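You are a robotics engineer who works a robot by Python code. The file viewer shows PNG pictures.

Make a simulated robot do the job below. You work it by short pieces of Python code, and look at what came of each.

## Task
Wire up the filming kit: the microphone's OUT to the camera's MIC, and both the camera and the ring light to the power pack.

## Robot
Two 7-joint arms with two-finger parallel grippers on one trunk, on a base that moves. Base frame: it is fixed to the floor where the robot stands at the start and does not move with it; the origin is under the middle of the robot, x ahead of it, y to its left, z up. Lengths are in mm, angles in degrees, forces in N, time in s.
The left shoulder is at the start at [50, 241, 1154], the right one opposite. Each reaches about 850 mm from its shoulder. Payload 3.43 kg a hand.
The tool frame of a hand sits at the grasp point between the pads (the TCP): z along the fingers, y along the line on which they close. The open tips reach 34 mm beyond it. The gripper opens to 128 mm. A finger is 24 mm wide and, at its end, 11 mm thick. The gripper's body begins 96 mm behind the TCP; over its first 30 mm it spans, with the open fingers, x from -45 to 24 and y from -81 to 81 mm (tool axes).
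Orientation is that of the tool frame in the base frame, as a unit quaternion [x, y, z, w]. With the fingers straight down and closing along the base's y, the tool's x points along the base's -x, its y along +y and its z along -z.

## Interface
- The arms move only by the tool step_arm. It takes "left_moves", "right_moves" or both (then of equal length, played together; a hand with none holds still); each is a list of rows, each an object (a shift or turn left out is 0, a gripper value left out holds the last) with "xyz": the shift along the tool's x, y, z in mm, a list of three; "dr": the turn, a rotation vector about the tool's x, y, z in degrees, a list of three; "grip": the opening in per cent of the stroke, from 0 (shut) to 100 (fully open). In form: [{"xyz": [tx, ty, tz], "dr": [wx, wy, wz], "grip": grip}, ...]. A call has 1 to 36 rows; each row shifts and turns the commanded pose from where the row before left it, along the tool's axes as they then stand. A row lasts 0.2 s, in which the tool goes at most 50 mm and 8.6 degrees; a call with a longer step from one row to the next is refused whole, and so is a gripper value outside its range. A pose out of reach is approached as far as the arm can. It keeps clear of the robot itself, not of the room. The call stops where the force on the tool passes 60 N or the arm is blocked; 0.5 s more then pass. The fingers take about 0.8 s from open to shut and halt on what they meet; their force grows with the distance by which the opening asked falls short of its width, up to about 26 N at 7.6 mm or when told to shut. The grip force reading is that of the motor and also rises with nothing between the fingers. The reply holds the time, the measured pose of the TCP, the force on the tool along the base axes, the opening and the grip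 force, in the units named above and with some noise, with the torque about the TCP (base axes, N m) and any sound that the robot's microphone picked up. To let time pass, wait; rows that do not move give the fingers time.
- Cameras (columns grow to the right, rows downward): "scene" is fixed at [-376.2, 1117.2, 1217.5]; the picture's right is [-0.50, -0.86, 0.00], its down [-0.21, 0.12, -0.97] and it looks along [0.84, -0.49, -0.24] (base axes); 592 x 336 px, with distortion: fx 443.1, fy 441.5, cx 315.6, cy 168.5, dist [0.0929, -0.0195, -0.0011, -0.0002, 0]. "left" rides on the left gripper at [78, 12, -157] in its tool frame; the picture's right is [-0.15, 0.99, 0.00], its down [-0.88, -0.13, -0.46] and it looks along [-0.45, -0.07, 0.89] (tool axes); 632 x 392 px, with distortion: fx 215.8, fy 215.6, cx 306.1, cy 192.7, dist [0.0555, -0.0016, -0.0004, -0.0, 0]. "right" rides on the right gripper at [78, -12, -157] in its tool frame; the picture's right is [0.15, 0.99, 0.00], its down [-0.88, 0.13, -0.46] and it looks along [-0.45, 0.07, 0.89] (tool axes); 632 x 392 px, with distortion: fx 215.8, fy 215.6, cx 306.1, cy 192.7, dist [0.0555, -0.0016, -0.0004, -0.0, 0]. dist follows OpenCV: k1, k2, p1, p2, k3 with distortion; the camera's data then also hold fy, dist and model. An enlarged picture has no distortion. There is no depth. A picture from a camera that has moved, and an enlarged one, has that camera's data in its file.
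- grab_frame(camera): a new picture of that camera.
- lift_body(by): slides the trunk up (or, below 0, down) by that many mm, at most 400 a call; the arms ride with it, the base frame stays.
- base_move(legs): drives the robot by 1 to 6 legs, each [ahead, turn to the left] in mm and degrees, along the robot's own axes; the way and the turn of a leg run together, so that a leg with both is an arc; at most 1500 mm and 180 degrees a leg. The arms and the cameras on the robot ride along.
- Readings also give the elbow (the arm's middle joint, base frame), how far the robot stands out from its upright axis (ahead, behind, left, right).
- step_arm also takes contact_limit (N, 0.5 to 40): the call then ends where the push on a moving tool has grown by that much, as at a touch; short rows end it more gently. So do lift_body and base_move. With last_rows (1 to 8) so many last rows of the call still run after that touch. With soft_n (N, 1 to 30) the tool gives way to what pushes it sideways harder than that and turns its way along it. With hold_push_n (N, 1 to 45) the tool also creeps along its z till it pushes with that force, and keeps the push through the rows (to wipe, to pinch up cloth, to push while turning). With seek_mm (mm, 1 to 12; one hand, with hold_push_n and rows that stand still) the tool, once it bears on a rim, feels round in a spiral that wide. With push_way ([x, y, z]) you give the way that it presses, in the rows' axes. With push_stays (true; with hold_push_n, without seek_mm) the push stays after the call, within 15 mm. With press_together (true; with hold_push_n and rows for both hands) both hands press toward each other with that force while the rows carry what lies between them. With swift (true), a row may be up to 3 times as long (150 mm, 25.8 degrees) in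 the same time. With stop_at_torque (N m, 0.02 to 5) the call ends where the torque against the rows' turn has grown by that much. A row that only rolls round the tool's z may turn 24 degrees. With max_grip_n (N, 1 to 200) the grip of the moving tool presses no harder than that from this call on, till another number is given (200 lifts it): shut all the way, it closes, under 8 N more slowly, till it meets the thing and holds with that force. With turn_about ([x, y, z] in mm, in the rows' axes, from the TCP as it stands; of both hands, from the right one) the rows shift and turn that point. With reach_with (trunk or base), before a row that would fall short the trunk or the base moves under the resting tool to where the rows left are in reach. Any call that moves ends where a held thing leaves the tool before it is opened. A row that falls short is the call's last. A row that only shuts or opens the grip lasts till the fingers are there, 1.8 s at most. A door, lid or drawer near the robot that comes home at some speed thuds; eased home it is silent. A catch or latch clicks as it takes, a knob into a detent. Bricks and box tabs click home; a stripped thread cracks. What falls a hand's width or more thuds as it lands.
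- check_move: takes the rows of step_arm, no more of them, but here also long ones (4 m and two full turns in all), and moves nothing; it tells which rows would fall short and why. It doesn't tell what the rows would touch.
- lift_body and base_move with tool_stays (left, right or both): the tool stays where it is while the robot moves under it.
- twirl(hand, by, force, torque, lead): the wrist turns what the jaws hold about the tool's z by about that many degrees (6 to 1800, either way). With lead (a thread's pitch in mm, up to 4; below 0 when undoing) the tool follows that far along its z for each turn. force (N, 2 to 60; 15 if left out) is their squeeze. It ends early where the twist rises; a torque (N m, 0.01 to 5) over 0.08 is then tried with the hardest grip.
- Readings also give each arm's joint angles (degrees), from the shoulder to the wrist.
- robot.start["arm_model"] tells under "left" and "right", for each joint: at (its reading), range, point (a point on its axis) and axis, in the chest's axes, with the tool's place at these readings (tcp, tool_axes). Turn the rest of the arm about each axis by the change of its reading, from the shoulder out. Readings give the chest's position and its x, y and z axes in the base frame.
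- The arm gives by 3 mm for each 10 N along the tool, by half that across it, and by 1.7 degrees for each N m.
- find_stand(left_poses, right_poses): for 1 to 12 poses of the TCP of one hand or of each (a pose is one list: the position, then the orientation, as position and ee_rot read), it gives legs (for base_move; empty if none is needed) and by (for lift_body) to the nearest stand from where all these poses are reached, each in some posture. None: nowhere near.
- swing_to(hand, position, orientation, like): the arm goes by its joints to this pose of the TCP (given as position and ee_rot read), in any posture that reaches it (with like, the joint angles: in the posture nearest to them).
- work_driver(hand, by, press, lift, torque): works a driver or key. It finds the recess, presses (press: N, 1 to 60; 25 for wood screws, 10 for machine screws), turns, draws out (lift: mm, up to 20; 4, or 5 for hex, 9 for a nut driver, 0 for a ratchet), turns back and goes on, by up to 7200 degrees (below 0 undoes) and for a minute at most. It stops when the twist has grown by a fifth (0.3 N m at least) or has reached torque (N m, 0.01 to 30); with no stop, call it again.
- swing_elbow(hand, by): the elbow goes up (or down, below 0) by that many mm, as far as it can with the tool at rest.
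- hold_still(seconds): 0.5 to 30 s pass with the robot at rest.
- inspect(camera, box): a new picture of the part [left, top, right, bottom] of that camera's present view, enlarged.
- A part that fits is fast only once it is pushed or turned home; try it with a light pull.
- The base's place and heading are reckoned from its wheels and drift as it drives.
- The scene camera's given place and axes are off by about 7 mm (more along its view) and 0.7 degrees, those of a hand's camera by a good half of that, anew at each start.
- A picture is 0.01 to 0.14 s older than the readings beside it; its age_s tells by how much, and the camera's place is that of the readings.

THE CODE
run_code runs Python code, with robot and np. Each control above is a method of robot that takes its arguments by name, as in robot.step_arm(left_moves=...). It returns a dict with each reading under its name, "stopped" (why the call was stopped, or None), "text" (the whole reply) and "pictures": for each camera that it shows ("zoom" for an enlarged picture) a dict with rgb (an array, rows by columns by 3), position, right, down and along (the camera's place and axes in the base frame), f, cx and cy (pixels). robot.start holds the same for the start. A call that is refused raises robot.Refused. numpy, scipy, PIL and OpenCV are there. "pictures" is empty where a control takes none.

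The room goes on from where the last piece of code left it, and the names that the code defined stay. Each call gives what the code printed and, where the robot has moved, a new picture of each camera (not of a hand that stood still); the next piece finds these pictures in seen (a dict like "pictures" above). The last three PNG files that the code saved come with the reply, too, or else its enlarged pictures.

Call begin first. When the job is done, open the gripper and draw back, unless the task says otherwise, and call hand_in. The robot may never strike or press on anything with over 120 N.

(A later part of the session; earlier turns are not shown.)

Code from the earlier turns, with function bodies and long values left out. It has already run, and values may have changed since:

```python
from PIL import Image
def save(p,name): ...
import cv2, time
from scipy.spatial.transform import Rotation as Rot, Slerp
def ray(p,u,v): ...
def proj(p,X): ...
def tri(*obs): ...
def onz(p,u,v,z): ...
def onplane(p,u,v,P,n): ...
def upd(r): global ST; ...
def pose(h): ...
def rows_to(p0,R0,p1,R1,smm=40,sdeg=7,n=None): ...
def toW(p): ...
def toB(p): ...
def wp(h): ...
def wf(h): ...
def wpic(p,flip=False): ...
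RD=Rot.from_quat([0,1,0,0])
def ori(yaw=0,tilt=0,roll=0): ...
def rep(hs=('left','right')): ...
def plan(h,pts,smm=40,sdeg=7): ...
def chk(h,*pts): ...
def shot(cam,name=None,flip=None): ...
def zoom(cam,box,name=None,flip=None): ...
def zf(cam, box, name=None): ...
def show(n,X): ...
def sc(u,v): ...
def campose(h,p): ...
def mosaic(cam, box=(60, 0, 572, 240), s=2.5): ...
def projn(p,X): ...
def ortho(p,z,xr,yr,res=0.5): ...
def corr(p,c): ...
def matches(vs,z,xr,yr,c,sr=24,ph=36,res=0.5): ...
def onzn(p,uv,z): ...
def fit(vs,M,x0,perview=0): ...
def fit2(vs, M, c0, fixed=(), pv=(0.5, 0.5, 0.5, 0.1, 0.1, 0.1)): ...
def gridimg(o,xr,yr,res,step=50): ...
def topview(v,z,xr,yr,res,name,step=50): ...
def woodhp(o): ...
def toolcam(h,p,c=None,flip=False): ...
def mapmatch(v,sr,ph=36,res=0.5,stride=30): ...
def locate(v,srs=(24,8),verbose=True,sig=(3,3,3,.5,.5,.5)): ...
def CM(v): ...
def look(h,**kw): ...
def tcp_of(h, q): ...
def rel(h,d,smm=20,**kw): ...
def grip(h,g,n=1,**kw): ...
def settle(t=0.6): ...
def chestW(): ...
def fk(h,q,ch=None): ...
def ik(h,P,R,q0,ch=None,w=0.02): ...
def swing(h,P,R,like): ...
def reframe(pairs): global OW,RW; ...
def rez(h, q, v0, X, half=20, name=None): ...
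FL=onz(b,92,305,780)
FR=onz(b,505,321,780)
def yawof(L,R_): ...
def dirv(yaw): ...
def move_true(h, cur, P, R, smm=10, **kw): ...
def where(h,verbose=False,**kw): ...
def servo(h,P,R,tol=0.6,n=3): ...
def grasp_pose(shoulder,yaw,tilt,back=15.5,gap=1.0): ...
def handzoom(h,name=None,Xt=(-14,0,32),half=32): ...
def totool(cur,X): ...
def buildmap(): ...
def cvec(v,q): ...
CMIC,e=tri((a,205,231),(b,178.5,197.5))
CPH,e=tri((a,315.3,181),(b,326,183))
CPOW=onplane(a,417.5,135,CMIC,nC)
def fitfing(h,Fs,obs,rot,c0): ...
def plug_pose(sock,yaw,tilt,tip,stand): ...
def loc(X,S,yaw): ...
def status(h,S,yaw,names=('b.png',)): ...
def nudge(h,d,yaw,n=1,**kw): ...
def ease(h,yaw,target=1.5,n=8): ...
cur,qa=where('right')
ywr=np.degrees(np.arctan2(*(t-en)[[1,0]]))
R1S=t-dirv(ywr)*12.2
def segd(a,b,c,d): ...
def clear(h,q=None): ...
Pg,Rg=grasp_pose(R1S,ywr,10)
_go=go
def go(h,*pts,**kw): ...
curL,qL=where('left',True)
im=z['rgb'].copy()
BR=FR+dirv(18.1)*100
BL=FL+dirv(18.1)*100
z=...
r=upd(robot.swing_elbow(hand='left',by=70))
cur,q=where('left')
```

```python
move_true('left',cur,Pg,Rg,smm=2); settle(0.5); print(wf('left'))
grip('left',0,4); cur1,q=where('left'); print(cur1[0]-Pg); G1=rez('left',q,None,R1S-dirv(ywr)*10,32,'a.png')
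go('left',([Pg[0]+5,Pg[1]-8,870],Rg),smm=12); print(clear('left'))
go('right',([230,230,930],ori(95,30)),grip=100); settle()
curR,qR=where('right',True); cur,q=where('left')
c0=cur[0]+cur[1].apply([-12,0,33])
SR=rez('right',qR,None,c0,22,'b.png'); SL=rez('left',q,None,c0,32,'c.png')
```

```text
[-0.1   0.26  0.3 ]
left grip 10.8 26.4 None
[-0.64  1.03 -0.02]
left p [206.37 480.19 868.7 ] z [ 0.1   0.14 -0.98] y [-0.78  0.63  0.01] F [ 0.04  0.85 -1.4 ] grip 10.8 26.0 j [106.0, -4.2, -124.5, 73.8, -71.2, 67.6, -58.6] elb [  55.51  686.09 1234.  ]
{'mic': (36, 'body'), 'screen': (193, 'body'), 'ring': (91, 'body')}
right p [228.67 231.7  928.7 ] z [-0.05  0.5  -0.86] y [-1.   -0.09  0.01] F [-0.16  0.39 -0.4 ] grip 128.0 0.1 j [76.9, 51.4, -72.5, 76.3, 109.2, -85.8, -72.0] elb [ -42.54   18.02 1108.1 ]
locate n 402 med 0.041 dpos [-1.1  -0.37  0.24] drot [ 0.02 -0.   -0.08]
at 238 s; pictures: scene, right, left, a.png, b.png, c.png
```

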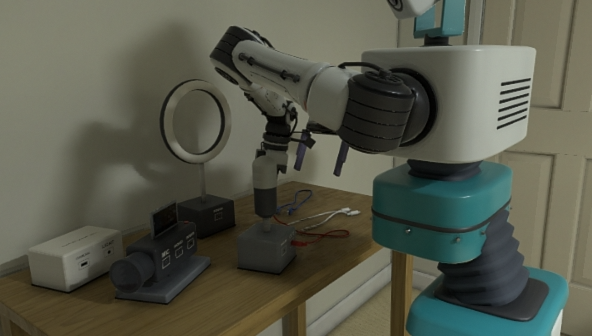

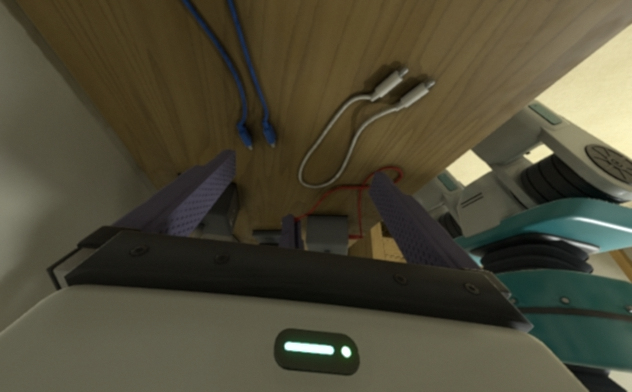

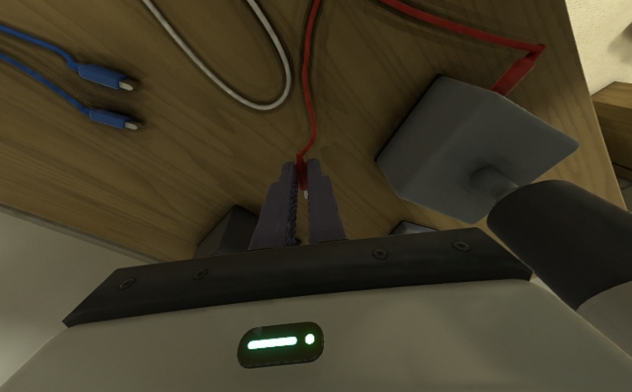

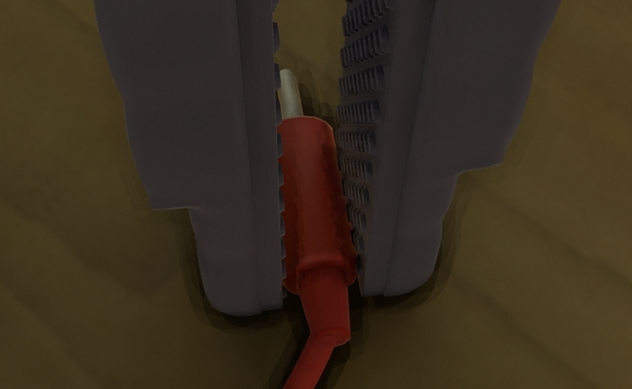

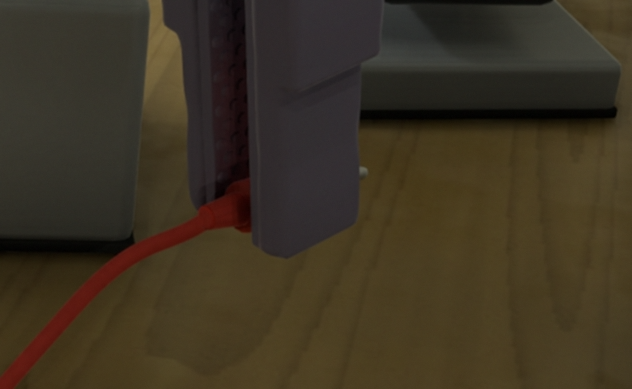

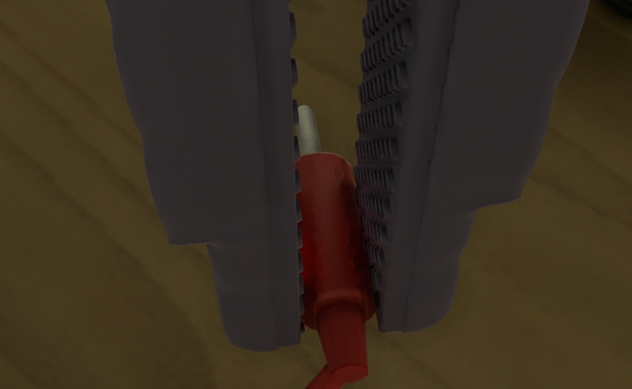

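```python
tc,e=tri((SL,305,114),(SR,361.5,173.5)); print(tc,e,totool(cur,tc))
en,e=tri((SL,348,372),(SR,205,216)); print(en,e,totool(cur,en))
d=tc-en; print('yaw',np.degrees(np.arctan2(d[1],d[0])),'pitch',np.degrees(np.arcsin(d[2]/np.linalg.norm(d))),np.linalg.norm(d))
print(totool(cur1,onz(G1,288,78,786)), cur[1].as_matrix()[:,2])
curH=cur
```

```text
[226.92 503.5  839.51] [0.1, 0.1] [-27.17  -0.17  35.03]
[196.62 466.67 840.1 ] [0.2, 0.2] [19.68  0.21 26.17]
yaw 50.551017297323114 pitch -0.7019022452821271 47.688607255171796
[-27.65  -0.43  35.87] [ 0.11  0.14 -0.98]
at 238 s; pictures: none, as the robot has not moved
```

```python
TIP=np.array([-28.9,-0.2,35.4])
go('right',([150,120,1000],ori(40,10)))
YC=23.2
P,R=plug_pose(CMIC,YC,10.5,TIP,30); print(P)
path=[([206,470,980],ori(50,10)),([130,450,1085],ori(45,10)),([35,500,1090],ori(40,5))]
path2=[([25,620,1090],ori(30,5)),([45,730,1080],ori(23,5)),([80,755,960],ori(23,10)),(P,R)]
r=chk('left',*path,*path2)
if 'every row' in r['text']:
    go('left',*path,smm=25); print(clear('left'))
```

```text
right p [ 150.86  119.29 1002.7 ] z [ 0.14  0.11 -0.98] y [-0.64  0.77 -0.01] F [ 0.83 -0.36  0.5 ] grip 128.0 0.1 j [87.1, 72.7, -71.0, 105.1, 94.2, -95.7, -7.6] elb [-137.37  -43.32 1150.6 ]
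[106.2  772.13 874.73]
left every row is in reach
left p [  35.19  499.01 1091.5 ] z [ 0.07  0.05 -1.  ] y [-0.64  0.77 -0.  ] F [-0.12  0.49 -0.2 ] grip 10.8 26.2 j [135.0, 13.5, -101.4, 106.4, -51.7, 82.9, -54.4] elb [ -21.81  779.19 1365.2 ]
{'mic': (163, 'wrist'), 'screen': (353, 'body'), 'ring': (266, 'body')}
at 244 s; pictures: scene, right, left
```

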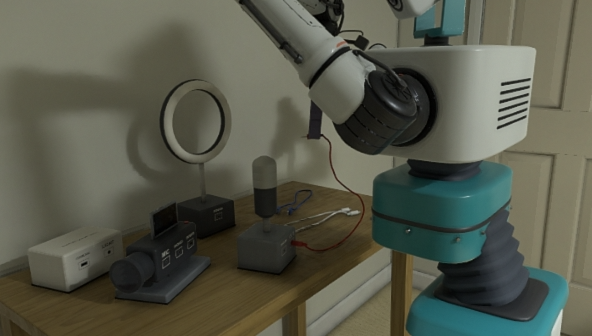

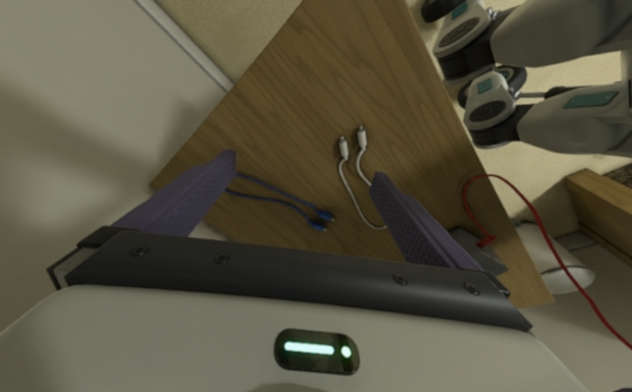

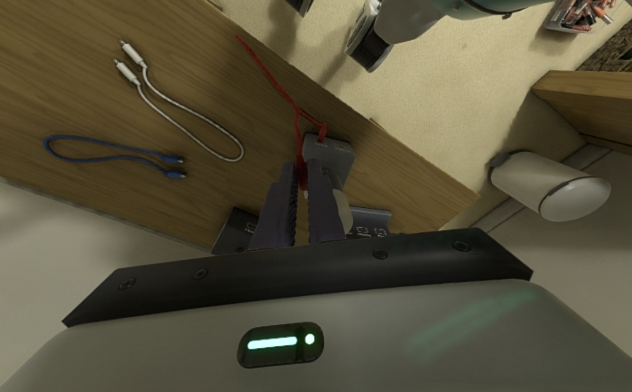

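```python
go('left',*path2[:2],smm=20); print(clear('left'))
go('left',*path2[2:],smm=15); settle(); print(clear('left'))
cur,q=where('left',True); print(cur[0]-P); z=rez('left',q,None,CMIC-dirv(YC)*20,32,'a.png'); print(projn(z,CMIC)[0],projn(z,cur[0]+cur[1].apply(TIP))[0])
```

```text
left p [  47.96  731.57 1079.  ] z [ 0.08  0.03 -1.  ] y [-0.39  0.92  0.  ] F [ 1.02  0.1  -0.2 ] grip 10.8 25.9 j [133.8, 59.4, -104.4, 125.2, -63.5, 96.9, -92.2] elb [-109.96  985.89 1266.7 ]
{'mic': (149, 'body'), 'screen': (255, 'wrist'), 'ring': (280, 'body')}
left p [106.4  772.08 875.3 ] z [ 0.17  0.08 -0.98] y [-0.39  0.92  0.  ] F [ 0.29 -0.34 -0.2 ] grip 10.8 26.0 j [110.3, 62.8, -122.6, 126.4, -102.5, 72.4, -92.3] elb [ -87.22  996.25 1196.6 ]
{'mic': (63, 'body'), 'screen': (74, 'wrist'), 'ring': (238, 'body')}
locate n 218 med 0.018 dpos [ 1.25 -6.51 -0.55] drot [0.01 0.05 0.01]
[ 0.01 -5.74  1.8 ]
[303.51 109.69] [357.86 234.01]
at 254 s; pictures: scene, left, a.png
```

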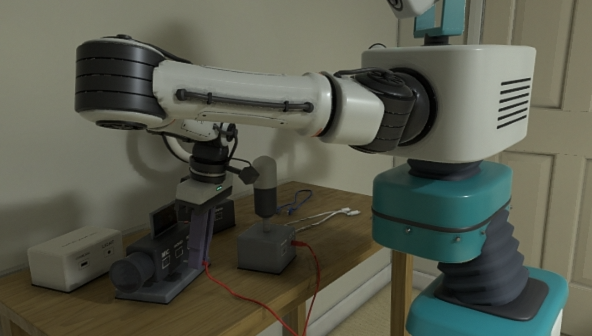

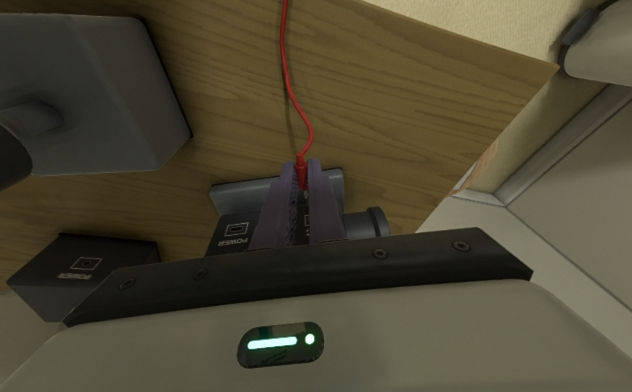

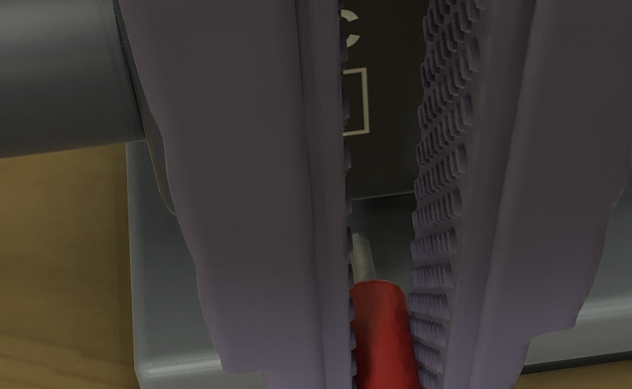

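```python
def align(h,S,yaw,tilt,stand,tol=0.35,n=5,R=None):
    P,R0=plug_pose(S,yaw,tilt,TIP,stand)
    for i in range(n+1):
        cur,q=where(h); t=loc(cur[0]+cur[1].apply(TIP),S,yaw); er=np.degrees((R0*cur[1].inv()).as_rotvec()); print('tip',t,'rot',er)
        if (np.abs(t[1:]).max()<tol and abs(t[0]+stand)<1.2) or i==n: break
        if np.linalg.norm(er)>0.8: move_true(h,cur,P,R0,smm=6); settle(0.5)
        else:
            d=np.array([-stand,0,0])-t; nudge(h,(d*(0.8 if np.abs(d).max()<1.5 else 1)).round(2),yaw,n=int(np.ceil(np.linalg.norm(d)/6)))
    return cur,q
cur,q=align('left',CMIC,YC,10.5,12,tol=1.0,n=2)
cur,q=align('left',CMIC,YC,10.5,3)
z=rez('left',q,None,CMIC-dirv(YC)*10,24,'a.png'); print(projn(z,CMIC)[0],projn(z,cur[0]+cur[1].apply(TIP))[0])
```

```text
tip [-32.08  -5.44   2.03] rot [-0.27  0.27  0.38]
nudge [20.08  5.44 -2.03] F [ 0.4 -0.3 -0.2] []
tip [-12.03   0.56  -0.2 ] rot [-0.27  0.25  0.37]
tip [-12.03   0.56  -0.22] rot [-0.26  0.26  0.37]
nudge [ 9.03 -0.56  0.22] F [ 0.   0.1 -0.3] []
tip [-3.48  0.15 -0.33] rot [-0.27  0.25  0.38]
[304.99 127.14] [307.85 150.22]
at 257 s; pictures: scene, left, a.png
```

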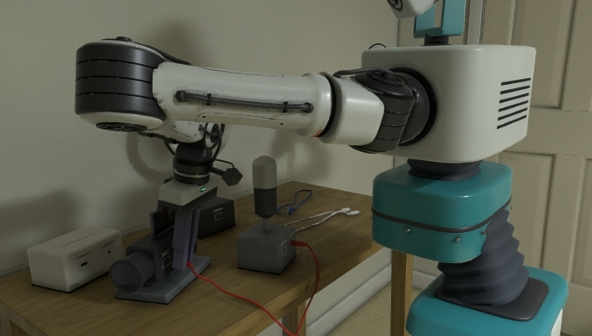

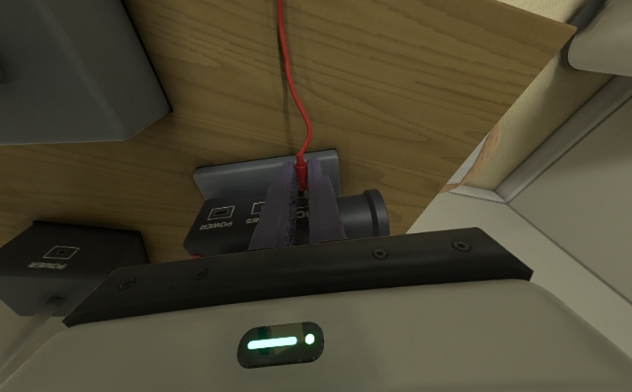

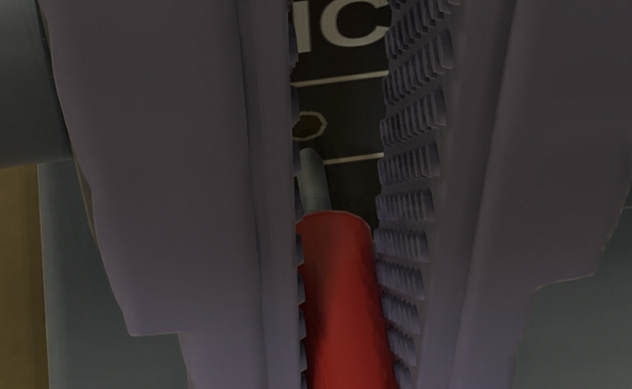

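```python
def insert(h,S,yaw,steps,fmax=11,depth=14):
    snapped=False
    for s in steps:
        r=nudge(h,s if isinstance(s,list) else [s,0,0],yaw,n=max(1,int(round(s[0] if isinstance(s,list) else s))),contact_limit=7)
        cur,q=where(h); t=loc(cur[0]+cur[1].apply(TIP),S,yaw); print('   tip',t)
        snapped|='snap' in r['text'] or 'click' in r['text']
        if r['stopped'] or r['F'][0]<-fmax or (snapped and r['F'][0]<-9) or t[0]>depth+1.5 or (t[0]<2 and r['F'][0]<-4): break
    z=rez(h,q,None,S-dirv(yaw)*10,28,'a.png'); return cur,q,z
cur,q,z=insert('left',CMIC,YC,[[4,-0.1,0.3],4,3,3,2,2,2,1.5,1.5,1.5])
```

```text
nudge [4, -0.1, 0.3] F [0.  0.  0.2] []
   tip [ 0.43 -1.46 -0.51]
nudge [4, 0, 0] F [-4.5  1.3  3. ] []
   tip [ 1.87 -0.65 -0.69]
at 260 s; pictures: scene, left, a.png
```

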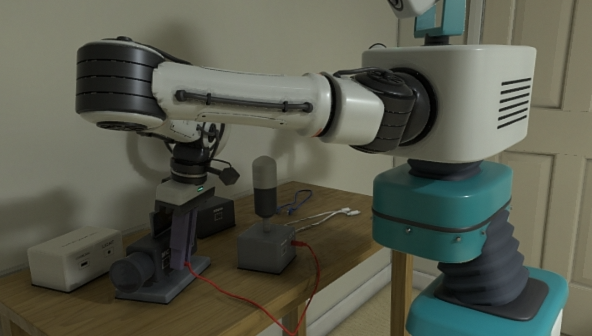

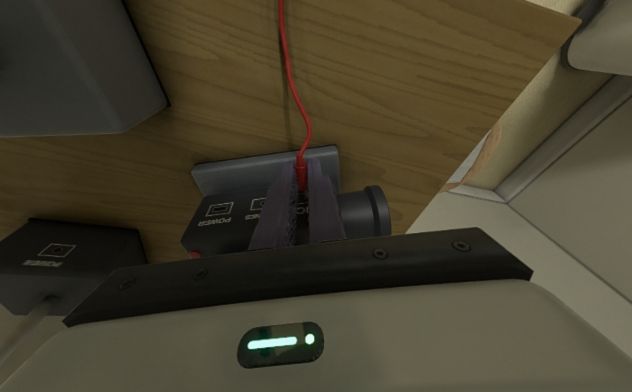

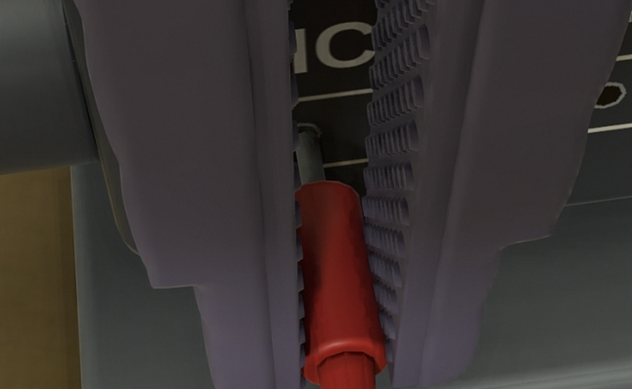

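```python
def insert(h,S,yaw,steps,fmax=11,depth=14,F=None,k=0.22):
    snapped=False; F=np.zeros(3) if F is None else np.array(F,float)
    for s in steps:
        d=[s,round(float(np.clip(F[1]*k,-1,1)),2),round(float(np.clip(F[2]*k,-1,1)),2)]
        r=nudge(h,d,yaw,n=max(1,int(round(s))),contact_limit=7); F=r['F']
        cur,q=where(h); t=loc(cur[0]+cur[1].apply(TIP),S,yaw); print('   tip',t)
        snapped|='snap' in r['text'] or 'click' in r['text']
        if r['stopped'] or F[0]<-fmax or (snapped and F[0]<-9.5) or t[0]>depth+1.5 or (t[0]<2.5 and F[0]<-5): break
    z=rez(h,q,None,S-dirv(yaw)*10,28,'a.png'); return cur,q,z
cur,q,z=insert('left',CMIC,YC,[0,2,3,3,2,2,2,1.5,1.5,1.5],F=[0,3,4.5])
```

```text
nudge [0, 0.66, 0.99] F [-0.3  0.1  0.4] []
   tip [3.28 0.03 0.11]
nudge [2, 0.02, 0.09] F [-2.7  1.5 -1.2] []
   tip [ 4.04 -0.01  0.16]
nudge [3, 0.33, -0.27] F [-3.2  0.5 -1.7] []
   tip [6.87 0.01 0.18]
nudge [3, 0.12, -0.38] F [-5.5  0.8  0.6] []
   tip [8.56 0.02 0.13]
nudge [2, 0.18, 0.13] F [-8.3  0.2  0.9] []
   tip [9.57 0.02 0.13]
nudge [2, 0.04, 0.2] F [-10.2   0.3   1.5] []
   tip [10.25  0.01  0.12]
nudge [2, 0.08, 0.33] F [-7.9 -0.8 -1.5] ['heard: snap']
   tip [13.2   0.02  0.12]
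nudge [1.5, -0.18, -0.33] F [-11.    1.4   1.5] []
   tip [14.45 -0.    0.1 ]
at 272 s; pictures: scene, left, a.png
```

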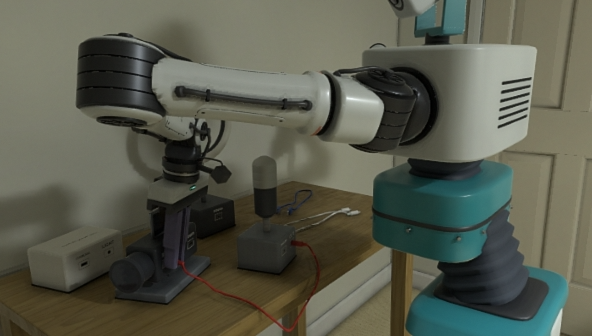

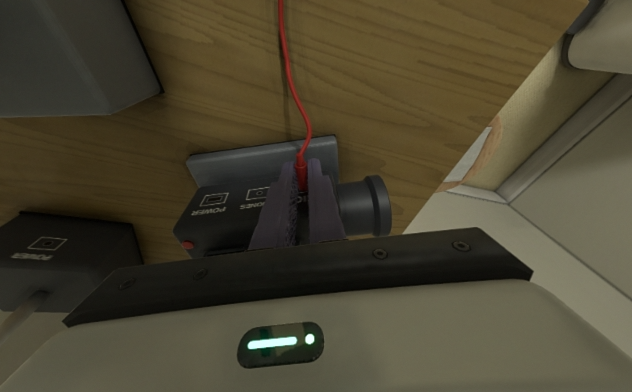

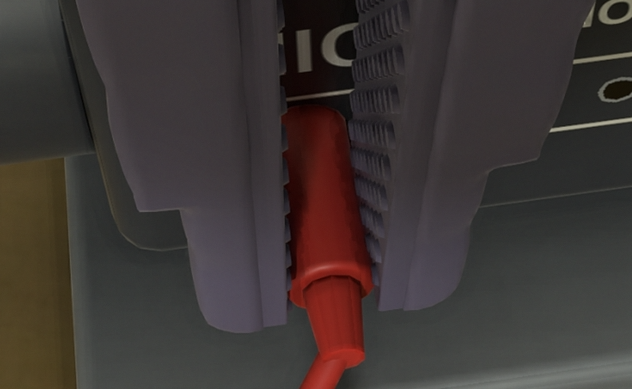

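```python
ease('left',YC,n=9); cur,q=where('left'); print(loc(cur[0]+cur[1].apply(TIP),CMIC,YC))
grip('left',20,2)
p,R=wp('left'); go('left',(p-R.apply([0,0,50]),R),smm=10)
go('left',([125,760,940],ori(5,15)),grip=100); settle(); print(clear('left'))
cur,q=where('left',True); za=rez('left',q,None,CMIC-dirv(YC)*15,28,'a.png'); zp1=rez('left',q,None,CPOW,16,'b.png')
go('left',([150,735,940],ori(23,10))); settle(); print(clear('left'))
cur,q=where('left',True); zp2=rez('left',q,None,CPOW,16,'c.png')
```

```text
nudge [-1.3, 0, 0] F [-8.   1.   0.6] []
nudge [-1.3, 0, 0] F [-5.9  1.3  0.8] []
nudge [-1.3, 0, 0] F [-2.6  0.3 -0.5] []
nudge [-1.3, 0, 0] F [-0.6 -0.2 -0.2] []
nudge [-1.3, 0, 0] F [ 2.1  0.7 -0.4] []
[14.45 -0.    0.24]
left grip 25.8 0.1 None
left p [137.17 791.51 924.  ] z [ 0.17  0.07 -0.98] y [-0.39  0.92 -0.  ] F [-0.8  -0.09 -0.1 ] grip 25.8 0.0 j [115.2, 63.7, -118.9, 119.8, -94.1, 77.1, -101.7] elb [ -96.96  999.67 1210.1 ]
left p [124.97 758.55 938.6 ] z [ 0.26  0.03 -0.96] y [-0.09  1.    0.  ] F [-0.68 -0.58 -0.9 ] grip 128.0 0.0 j [118.5, 64.0, -119.8, 127.5, -97.0, 73.8, -111.6] elb [-103.34 1000.02 1216.9 ]
{'mic': (61, 'body'), 'screen': (106, 'body'), 'ring': (234, 'body')}
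locate n 232 med 0.015 dpos [ 0.08 -6.24 -1.25] drot [-0.02  0.02  0.01]
left p [150.9  735.33 940.7 ] z [ 0.15  0.07 -0.99] y [-0.4   0.92  0.  ] F [-0.38 -0.38  0.8 ] grip 128.0 0.1 j [115.2, 52.2, -116.9, 116.2, -88.9, 76.9, -95.0] elb [ -50.03  961.98 1234.4 ]
{'mic': (56, 'body'), 'screen': (92, 'wrist'), 'ring': (177, 'body')}
locate n 249 med 0.02 dpos [ 0.85 -6.06 -1.57] drot [-0.14  0.04  0.05]
at 284 s; pictures: scene, left, a.png, b.png, c.png
```

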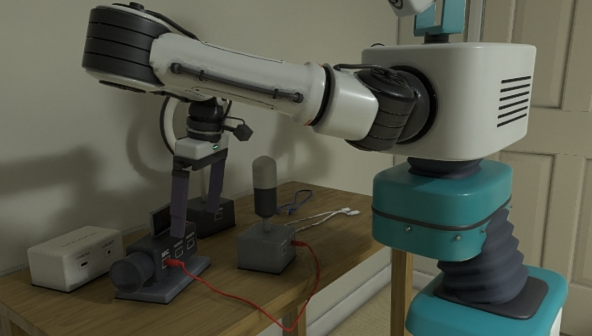

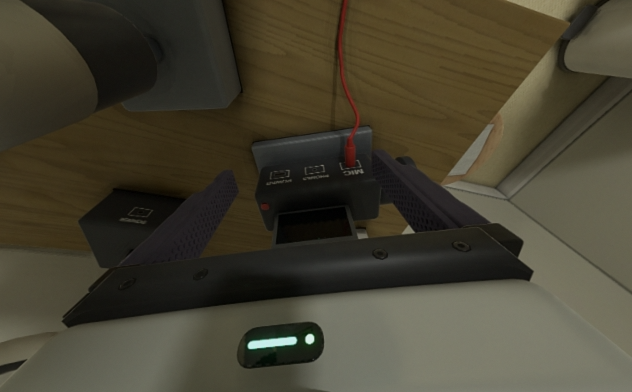

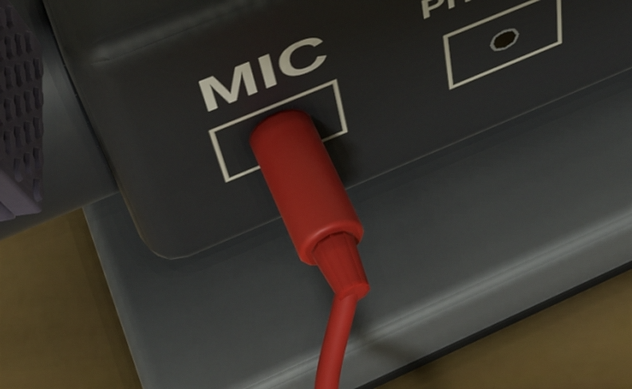

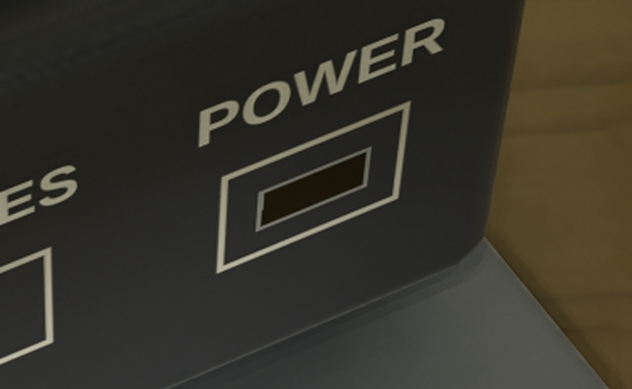

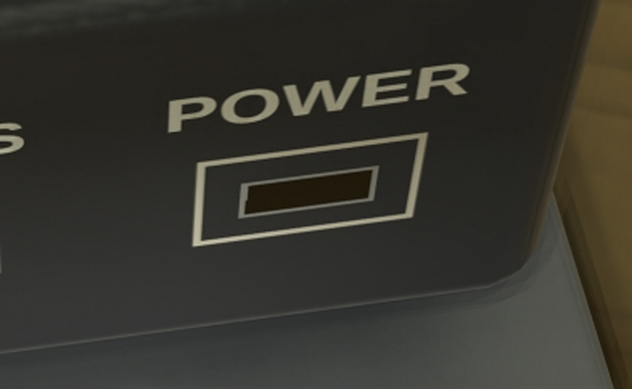

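```python
pts=[tri((zp1,*a),(zp2,*b)) for a,b in zip([(258,192),(371,146),(367,186),(255,232)],[(241,184),(379,165),(374,199),(238,219)])]
for p_ in pts: print(p_)
C4=np.mean([p_[0] for p_ in pts],0); print(C4,CPOW)
for uv in [(247,187),(372,169),(368,196),(245,214)]: print(loc(onplane(zp2,*uv,CMIC,dirv(YC)),CPOW,YC))
print(loc(onplane(za,504,40,CMIC,dirv(YC)),CPH,YC))
go('left',([140,770,1000],ori(20,10)),([100,830,1060],ori(15,10)))
go('right',([220,260,930],ori(20,5)),([270,300,870],ori(20,5))); settle()
cur,qa=where('right',True); ba=rez('right',qa,None,[292,322,786],32,'a.png')
go('right',([290,330,890],ori(-35,0)),([290,345,870],ori(-70,5))); settle(); print(clear('right'))
cur,qb=where('right',True); bb=rez('right',qb,None,[292,322,786],32,'b.png')
topview(qa,782,(150,450),(60,480),0.45,'c.png')
```

```text
(array([197.91, 722.63, 848.96]), [0.0, 0.0])
(array([203.74, 709.35, 848.75]), [0.0, 0.0])
(array([203.87, 709.29, 841.84]), [0.0, 0.0])
(array([197.9 , 722.66, 842.12]), [0.1, 0.1])
[200.86 715.98 845.41] [201.08 715.41 844.54]
[0.   7.18 3.48]
[ 0.   -5.93  3.66]
[ 0.   -5.95 -1.62]
[ 0.    7.15 -1.84]
[0.   0.39 0.57]
left p [  97.6   831.38 1061.5 ] z [ 0.17  0.04 -0.98] y [-0.26  0.97 -0.  ] F [ 0.88 -0.49  0.2 ] grip 128.0 0.1 j [130.6, 73.4, -107.8, 119.3, -78.5, 98.0, -119.8] elb [-155.75 1020.15 1218.4 ]
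right p [268.39 299.31 869.3 ] z [ 0.08  0.03 -1.  ] y [-0.34  0.94  0.  ] F [-0.49  0.64 -0.9 ] grip 128.0 0.1 j [79.5, 32.4, -82.7, 77.9, 79.0, -85.3, 24.9] elb [  19.92   96.   1106.3 ]
locate n 245 med 0.025 dpos [-2.07 -0.91 -0.12] drot [-0.05  0.02 -0.05]
right p [289.67 345.02 869.9 ] z [ 0.03 -0.08 -1.  ] y [ 0.94  0.34 -0.  ] F [-0.13 -0.05 -0.5 ] grip 128.0 0.2 j [80.2, 17.4, -81.4, 62.0, 74.6, -92.6, 113.3] elb [  52.86  170.11 1107.5 ]
{'mic': (159, 'cam'), 'screen': (277, 'cam'), 'ring': (37, 'body')}
locate n 208 med 0.027 dpos [-1.12 -0.04  1.63] drot [-0.11  0.08  0.04]
at 292 s; pictures: scene, right, left, a.png, b.png, c.png
```

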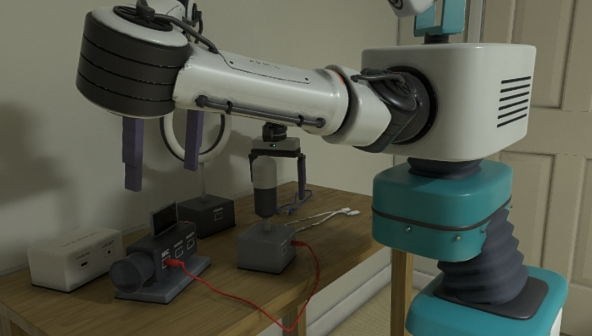

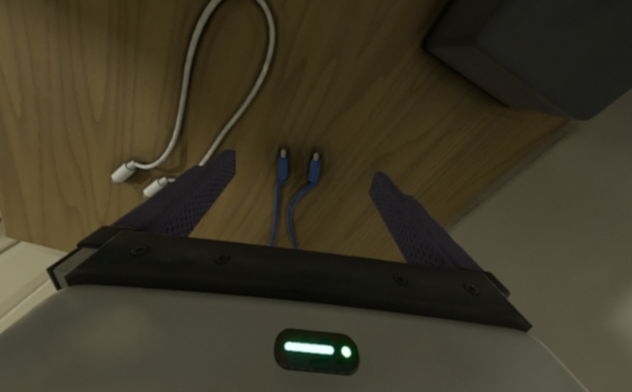

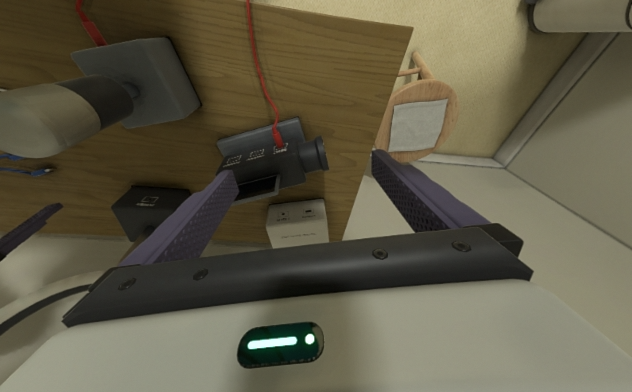

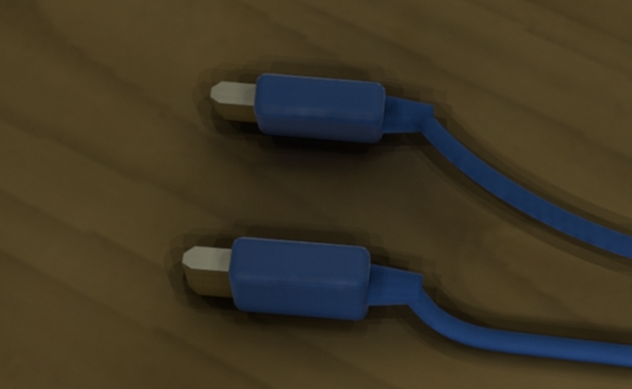

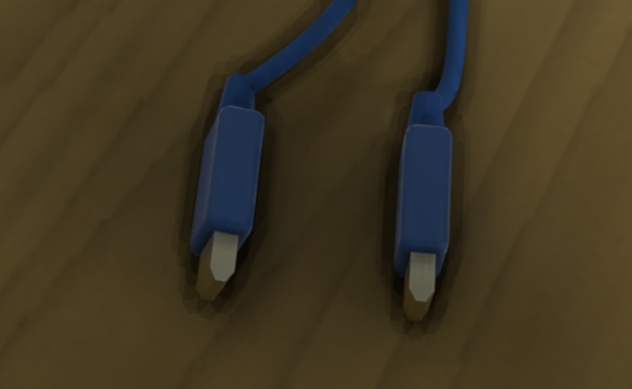

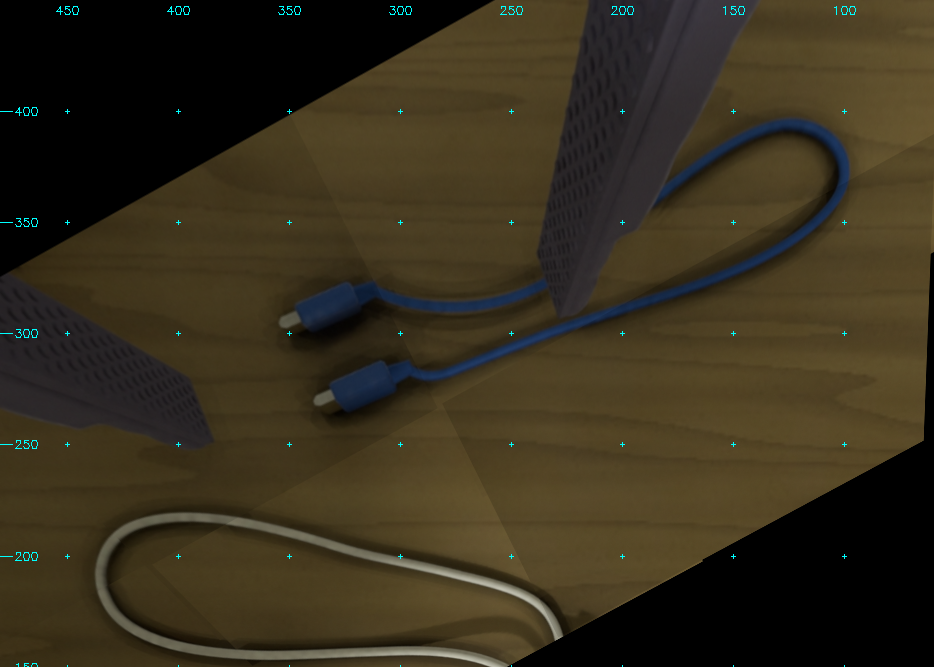

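```python
CPOW=np.array([200.86,715.98,845.3])
for n,a,b in [('b2 tip top',(183,260),(421,301)),('b2 pin root top',(230,259),(423,253)),('b2 body back top',(368,263),(429,126)),('b2 end',(422,282),(428,93)),('b1 tip top',(211,93),(222,281)),('b1 root',(256,94),(226,233)),('b1 back top',(384,99),(242,109))]:
    print(n,tri((ba,*a),(bb,*b)))
```

```text
b2 tip top (array([264.66, 334.69, 793.3 ]), [0.1, 0.1])
b2 pin root top (array([268.34, 326.77, 794.75]), [0.0, 0.0])
b2 body back top (array([278.6 , 303.7 , 797.08]), [0.3, 0.3])
b2 end (array([282.55, 294.17, 791.53]), [0.2, 0.2])
b1 tip top (array([297.54, 349.09, 794.55]), [0.1, 0.1])
b1 root (array([301.42, 340.93, 795.09]), [0.1, 0.1])
b1 back top (array([311.48, 317.73, 796.73]), [0.3, 0.3])
at 292 s; pictures: none, as the robot has not moved
```

```python
def orr(yaw,roll): return Rot.from_euler('z',yaw,degrees=True)*Rot.from_euler('x',roll,degrees=True)*RD
Pb,Rb=grasp_pose([268.3,326.8,789],113.8,0,back=13,gap=10); print(Pb)
DROP=np.array([235,450,817.3]); YD=30
chk('right',([270,315,880],ori(20,0)),(Pb+[0,0,40],Rb),(Pb,Rb),(Pb+[0,0,40],Rb),(DROP+[0,0,40],orr(YD,20)),(DROP,orr(YD,38)))
go('right',([265,310,880],ori(20,0)),(Pb+[0,0,40],Rb),grip=15); settle(); print(clear('right'))
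cur,q=servo('right',Pb+[0,0,14],Rb,tol=1.0,n=2)
move_true('right',cur,Pb,Rb,smm=3,contact_limit=5); settle(0.5)
cur,q=where('right'); print(cur[0]-Pb,wf('right')); rez('right',q,None,[272,318,789],32,'a.png')
```

```text
[273.55 314.91 824.  ]
right every row is in reach
right p [273.34 314.38 865.8 ] z [ 0. -0. -1.] y [-0.92 -0.4   0.  ] F [0.16 0.37 0.9 ] grip 18.7 0.0 j [81.3, 26.0, -85.3, 68.9, 82.4, -88.1, -71.2] elb [  36.87  128.33 1116.  ]
{'mic': (239, 'wrist'), 'screen': (351, 'body'), 'ring': (64, 'body')}
err [  3.     0.22 -28.32] [0.05 0.05 0.39]
err [-0.81  0.78  0.41] [ 0.05  0.05 -0.11]
err [ 0.19 -0.42  0.41] [ 0.06  0.05 -0.1 ]
[0.35 0.52 1.96] [-1.37 -0.39  0.3 ]
at 303 s; pictures: scene, right, a.png
```

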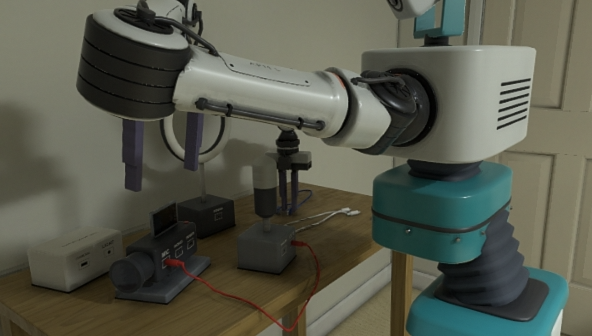

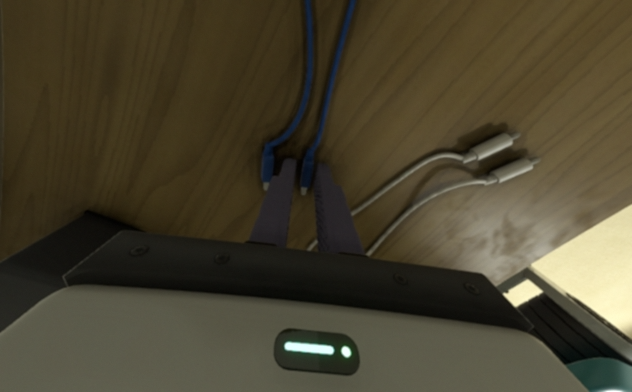

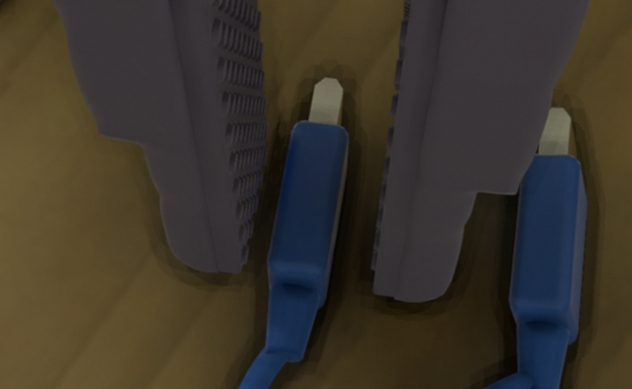

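```python
move_true('right',cur,Pb,Rb,smm=2); grip('right',0,4)
cur,q=where('right'); print(cur[0]-Pb)
DROP=np.array([238,472,817.3])
go('right',(Pb+[-3,3,35],Rb),([250,400,860],orr(70,10)),(DROP+[0,0,30],orr(YD,38)),smm=15,sdeg=5); settle(); print(clear('right'))
cur,q=servo('right',DROP+[0,0,8],orr(YD,38),tol=1.0,n=2)
handzoom('right','a.png',half=40)
```

```text
right grip 7.8 26.5 None
[ 0.25  0.28 -1.5 ]
right p [240.31 472.03 847.  ] z [-0.31  0.53 -0.79] y [-0.39  0.68  0.62] F [ 0.1  -0.26 -0.2 ] grip 7.8 26.1 j [71.3, 11.2, -72.6, 45.5, 105.8, -86.1, -0.9] elb [  45.52  205.7  1058.  ]
{'mic': (142, 'body'), 'screen': (235, 'body'), 'ring': (36, 'wrist')}
err [ -1.02   2.95 -23.78] [-0.21  0.09 -0.12]
err [ 0.34 -0.24 -0.14] [0.15 0.27 0.3 ]
at 312 s; pictures: scene, right, a.png
```

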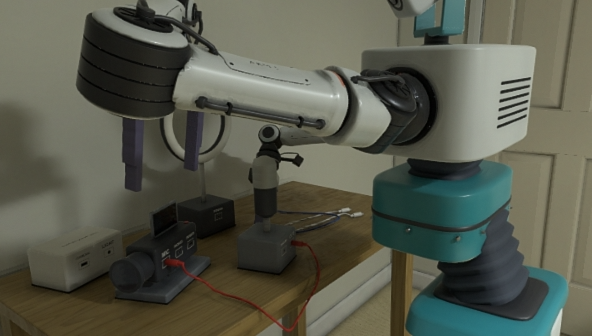

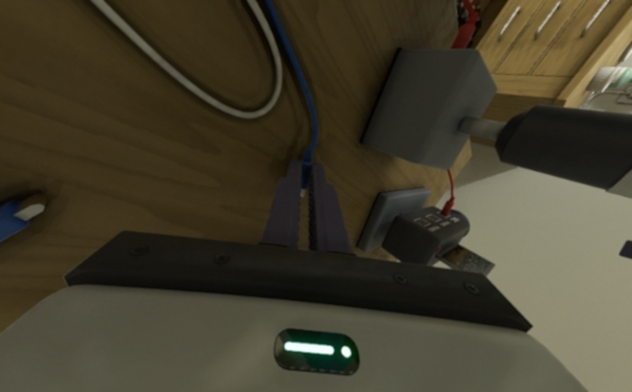

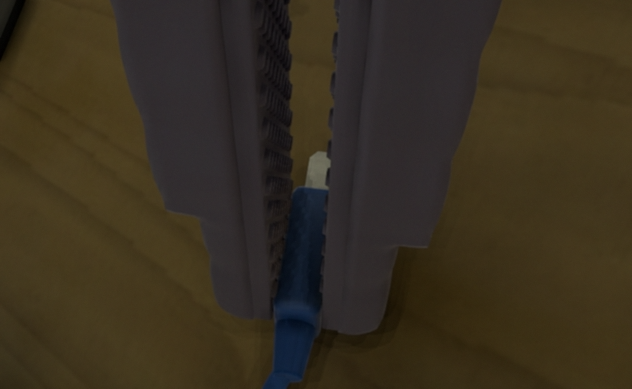

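```python
move_true('right',cur,DROP+[0,0,0.2],orr(YD,38),smm=2,contact_limit=3); settle(0.5)
cur,q=where('right'); print(cur[0]-DROP,wf('right'))
grip('right',10.5,3); handzoom('right','a.png',half=40)
nudge('right',[0,-14,2],YD,n=5); handzoom('right','b.png',half=40)
nudge('right',[0,-14,25],YD,n=5)
go('right',([225,440,900],ori(YD,5)),grip=100); settle(1)
cur,qa=where('right'); ba=rez('right',qa,None,[228,485,785],30,'c.png')
```

```text
[0.59 0.54 0.48] [-0.03 -0.32  0.  ]
right grip 14.6 1.9 None
nudge [0, -14, 2] F [ 0.5 -0.6  1.5] []
nudge [0, -14, 25] F [ 0.2  0.1 -0.2] []
right p [225.68 435.98 901.4 ] z [ 0.08  0.04 -1.  ] y [-0.5   0.87 -0.  ] F [ 0.89  0.05 -0.5 ] grip 128.0 0.0 j [85.5, 18.2, -86.2, 82.0, 82.6, -87.5, 33.4] elb [  56.71  165.63 1128.  ]
at 322 s; pictures: scene, right, a.png, b.png, c.png
```

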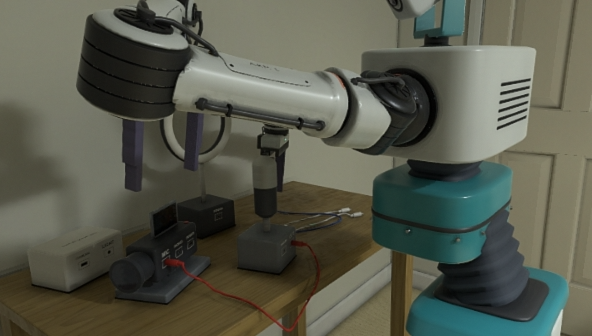

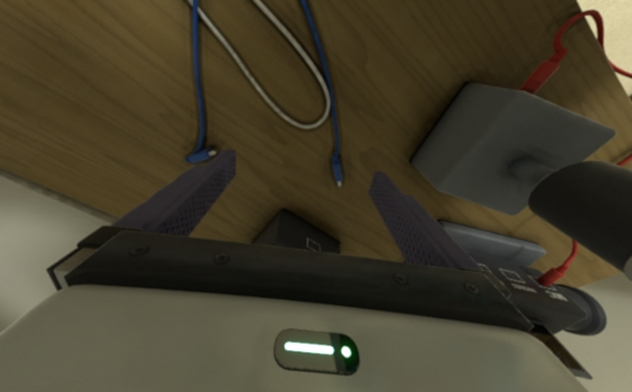

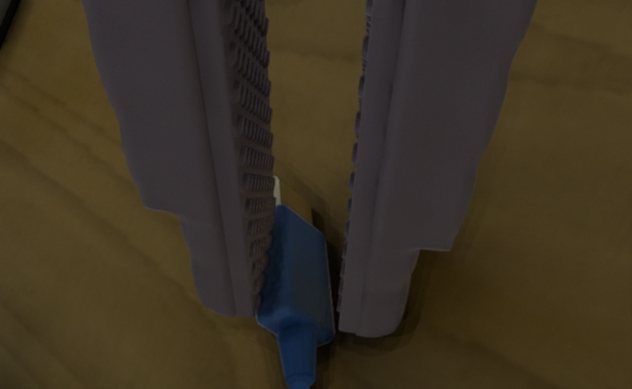

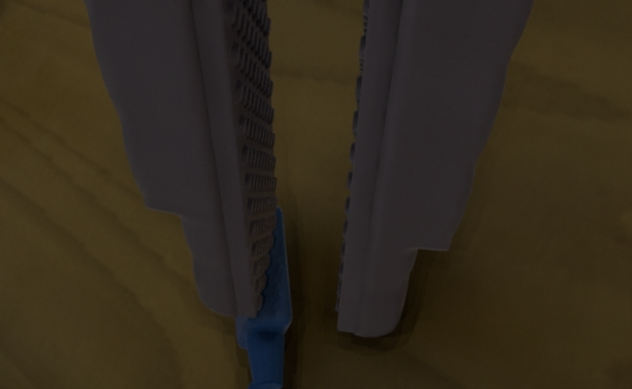

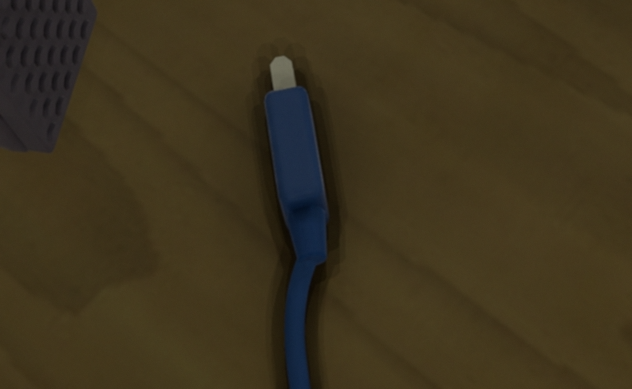

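```python
sh=onz(ba,284,89,797.5); bk=onz(ba,305,203,798); print(sh,bk,onz(ba,281,57,794))
ywb=np.degrees(np.arctan2(*(onz(ba,281,57,794.5)-bk)[[1,0]])); mid=(sh+bk)/2; print(ywb,mid)
def pushover(h,mid,yaw,side):
    # side=-1: push towards the plug's right
    lat=dirv(yaw+90); R=ori(yaw,0); P=np.array([mid[0],mid[1],780+11.5+34])-side*lat*(4.5+11+5)
    go(h,(P+[0,0,35],R),grip=0); settle(0.8); print(clear(h))
    cur,q=servo(h,P+[0,0,12],R,tol=1.2,n=1)
    move_true(h,cur,P,R,smm=4,contact_limit=5); settle(0.5)
    cur,q=where(h); e=P-cur[0]; print(e)
    nudge(h,[0,side*16,e[2]],yaw,n=6); handzoom(h,'a.png',half=40)
    nudge(h,[0,side*16,0],yaw,n=6); settle(1.5); handzoom(h,'b.png',half=40)
    rel(h,[0,0,40],smm=8)
pushover('right',mid,ywb,-1)
go('right',([225,440,900],ori(YD,5)),grip=100); settle(1)
cur,qa=where('right'); ba=rez('right',qa,None,[228,478,785],30,'c.png')
```

```text
[237.29 500.43 797.5 ] [221.18 479.7  798.  ] [243.71 507.85 794.  ]
51.30837647555891 [229.23 490.07 797.75]
right p [214.08 502.68 859.2 ] z [-0.    0.01 -1.  ] y [-0.78  0.62  0.01] F [-0.34 -0.29 -0.3 ] grip 0.0 20.5 j [82.2, 4.1, -89.4, 67.9, 83.0, -86.9, 12.0] elb [  64.31  245.63 1114.4 ]
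{'mic': (23, 'body'), 'screen': (150, 'body'), 'ring': (70, 'body')}
err [  0.5    1.01 -22.89] [-0.32 -0.1  -0.14]
err [ 0.99 -0.39 -1.38] [ 0.36 -0.2  -0.15]
[-0.3  -1.32  0.07]
nudge [0, -16, np.float64(0.07145324342218373)] F [-0.2  0.1  0. ] []
nudge [0, -16, 0] F [ 0.2  0.1 -0.1] []
right p [237.58 485.18 864.3 ] z [ 0. -0. -1.] y [-0.78  0.62 -0.  ] F [ 0.25 -0.43  0.3 ] grip 0.0 20.6 j [82.2, 4.3, -87.7, 62.6, 82.1, -87.9, 6.5] elb [  61.77  242.26 1115.4 ]
right p [227.05 441.7  900.3 ] z [ 0.08  0.04 -1.  ] y [-0.5   0.87 -0.  ] F [ 0.25 -0.43 -0.2 ] grip 128.0 0.1 j [85.1, 17.2, -86.1, 80.8, 82.2, -87.5, 33.1] elb [  54.95  172.7  1129.6 ]
at 337 s; pictures: scene, right, a.png, b.png, c.png
```

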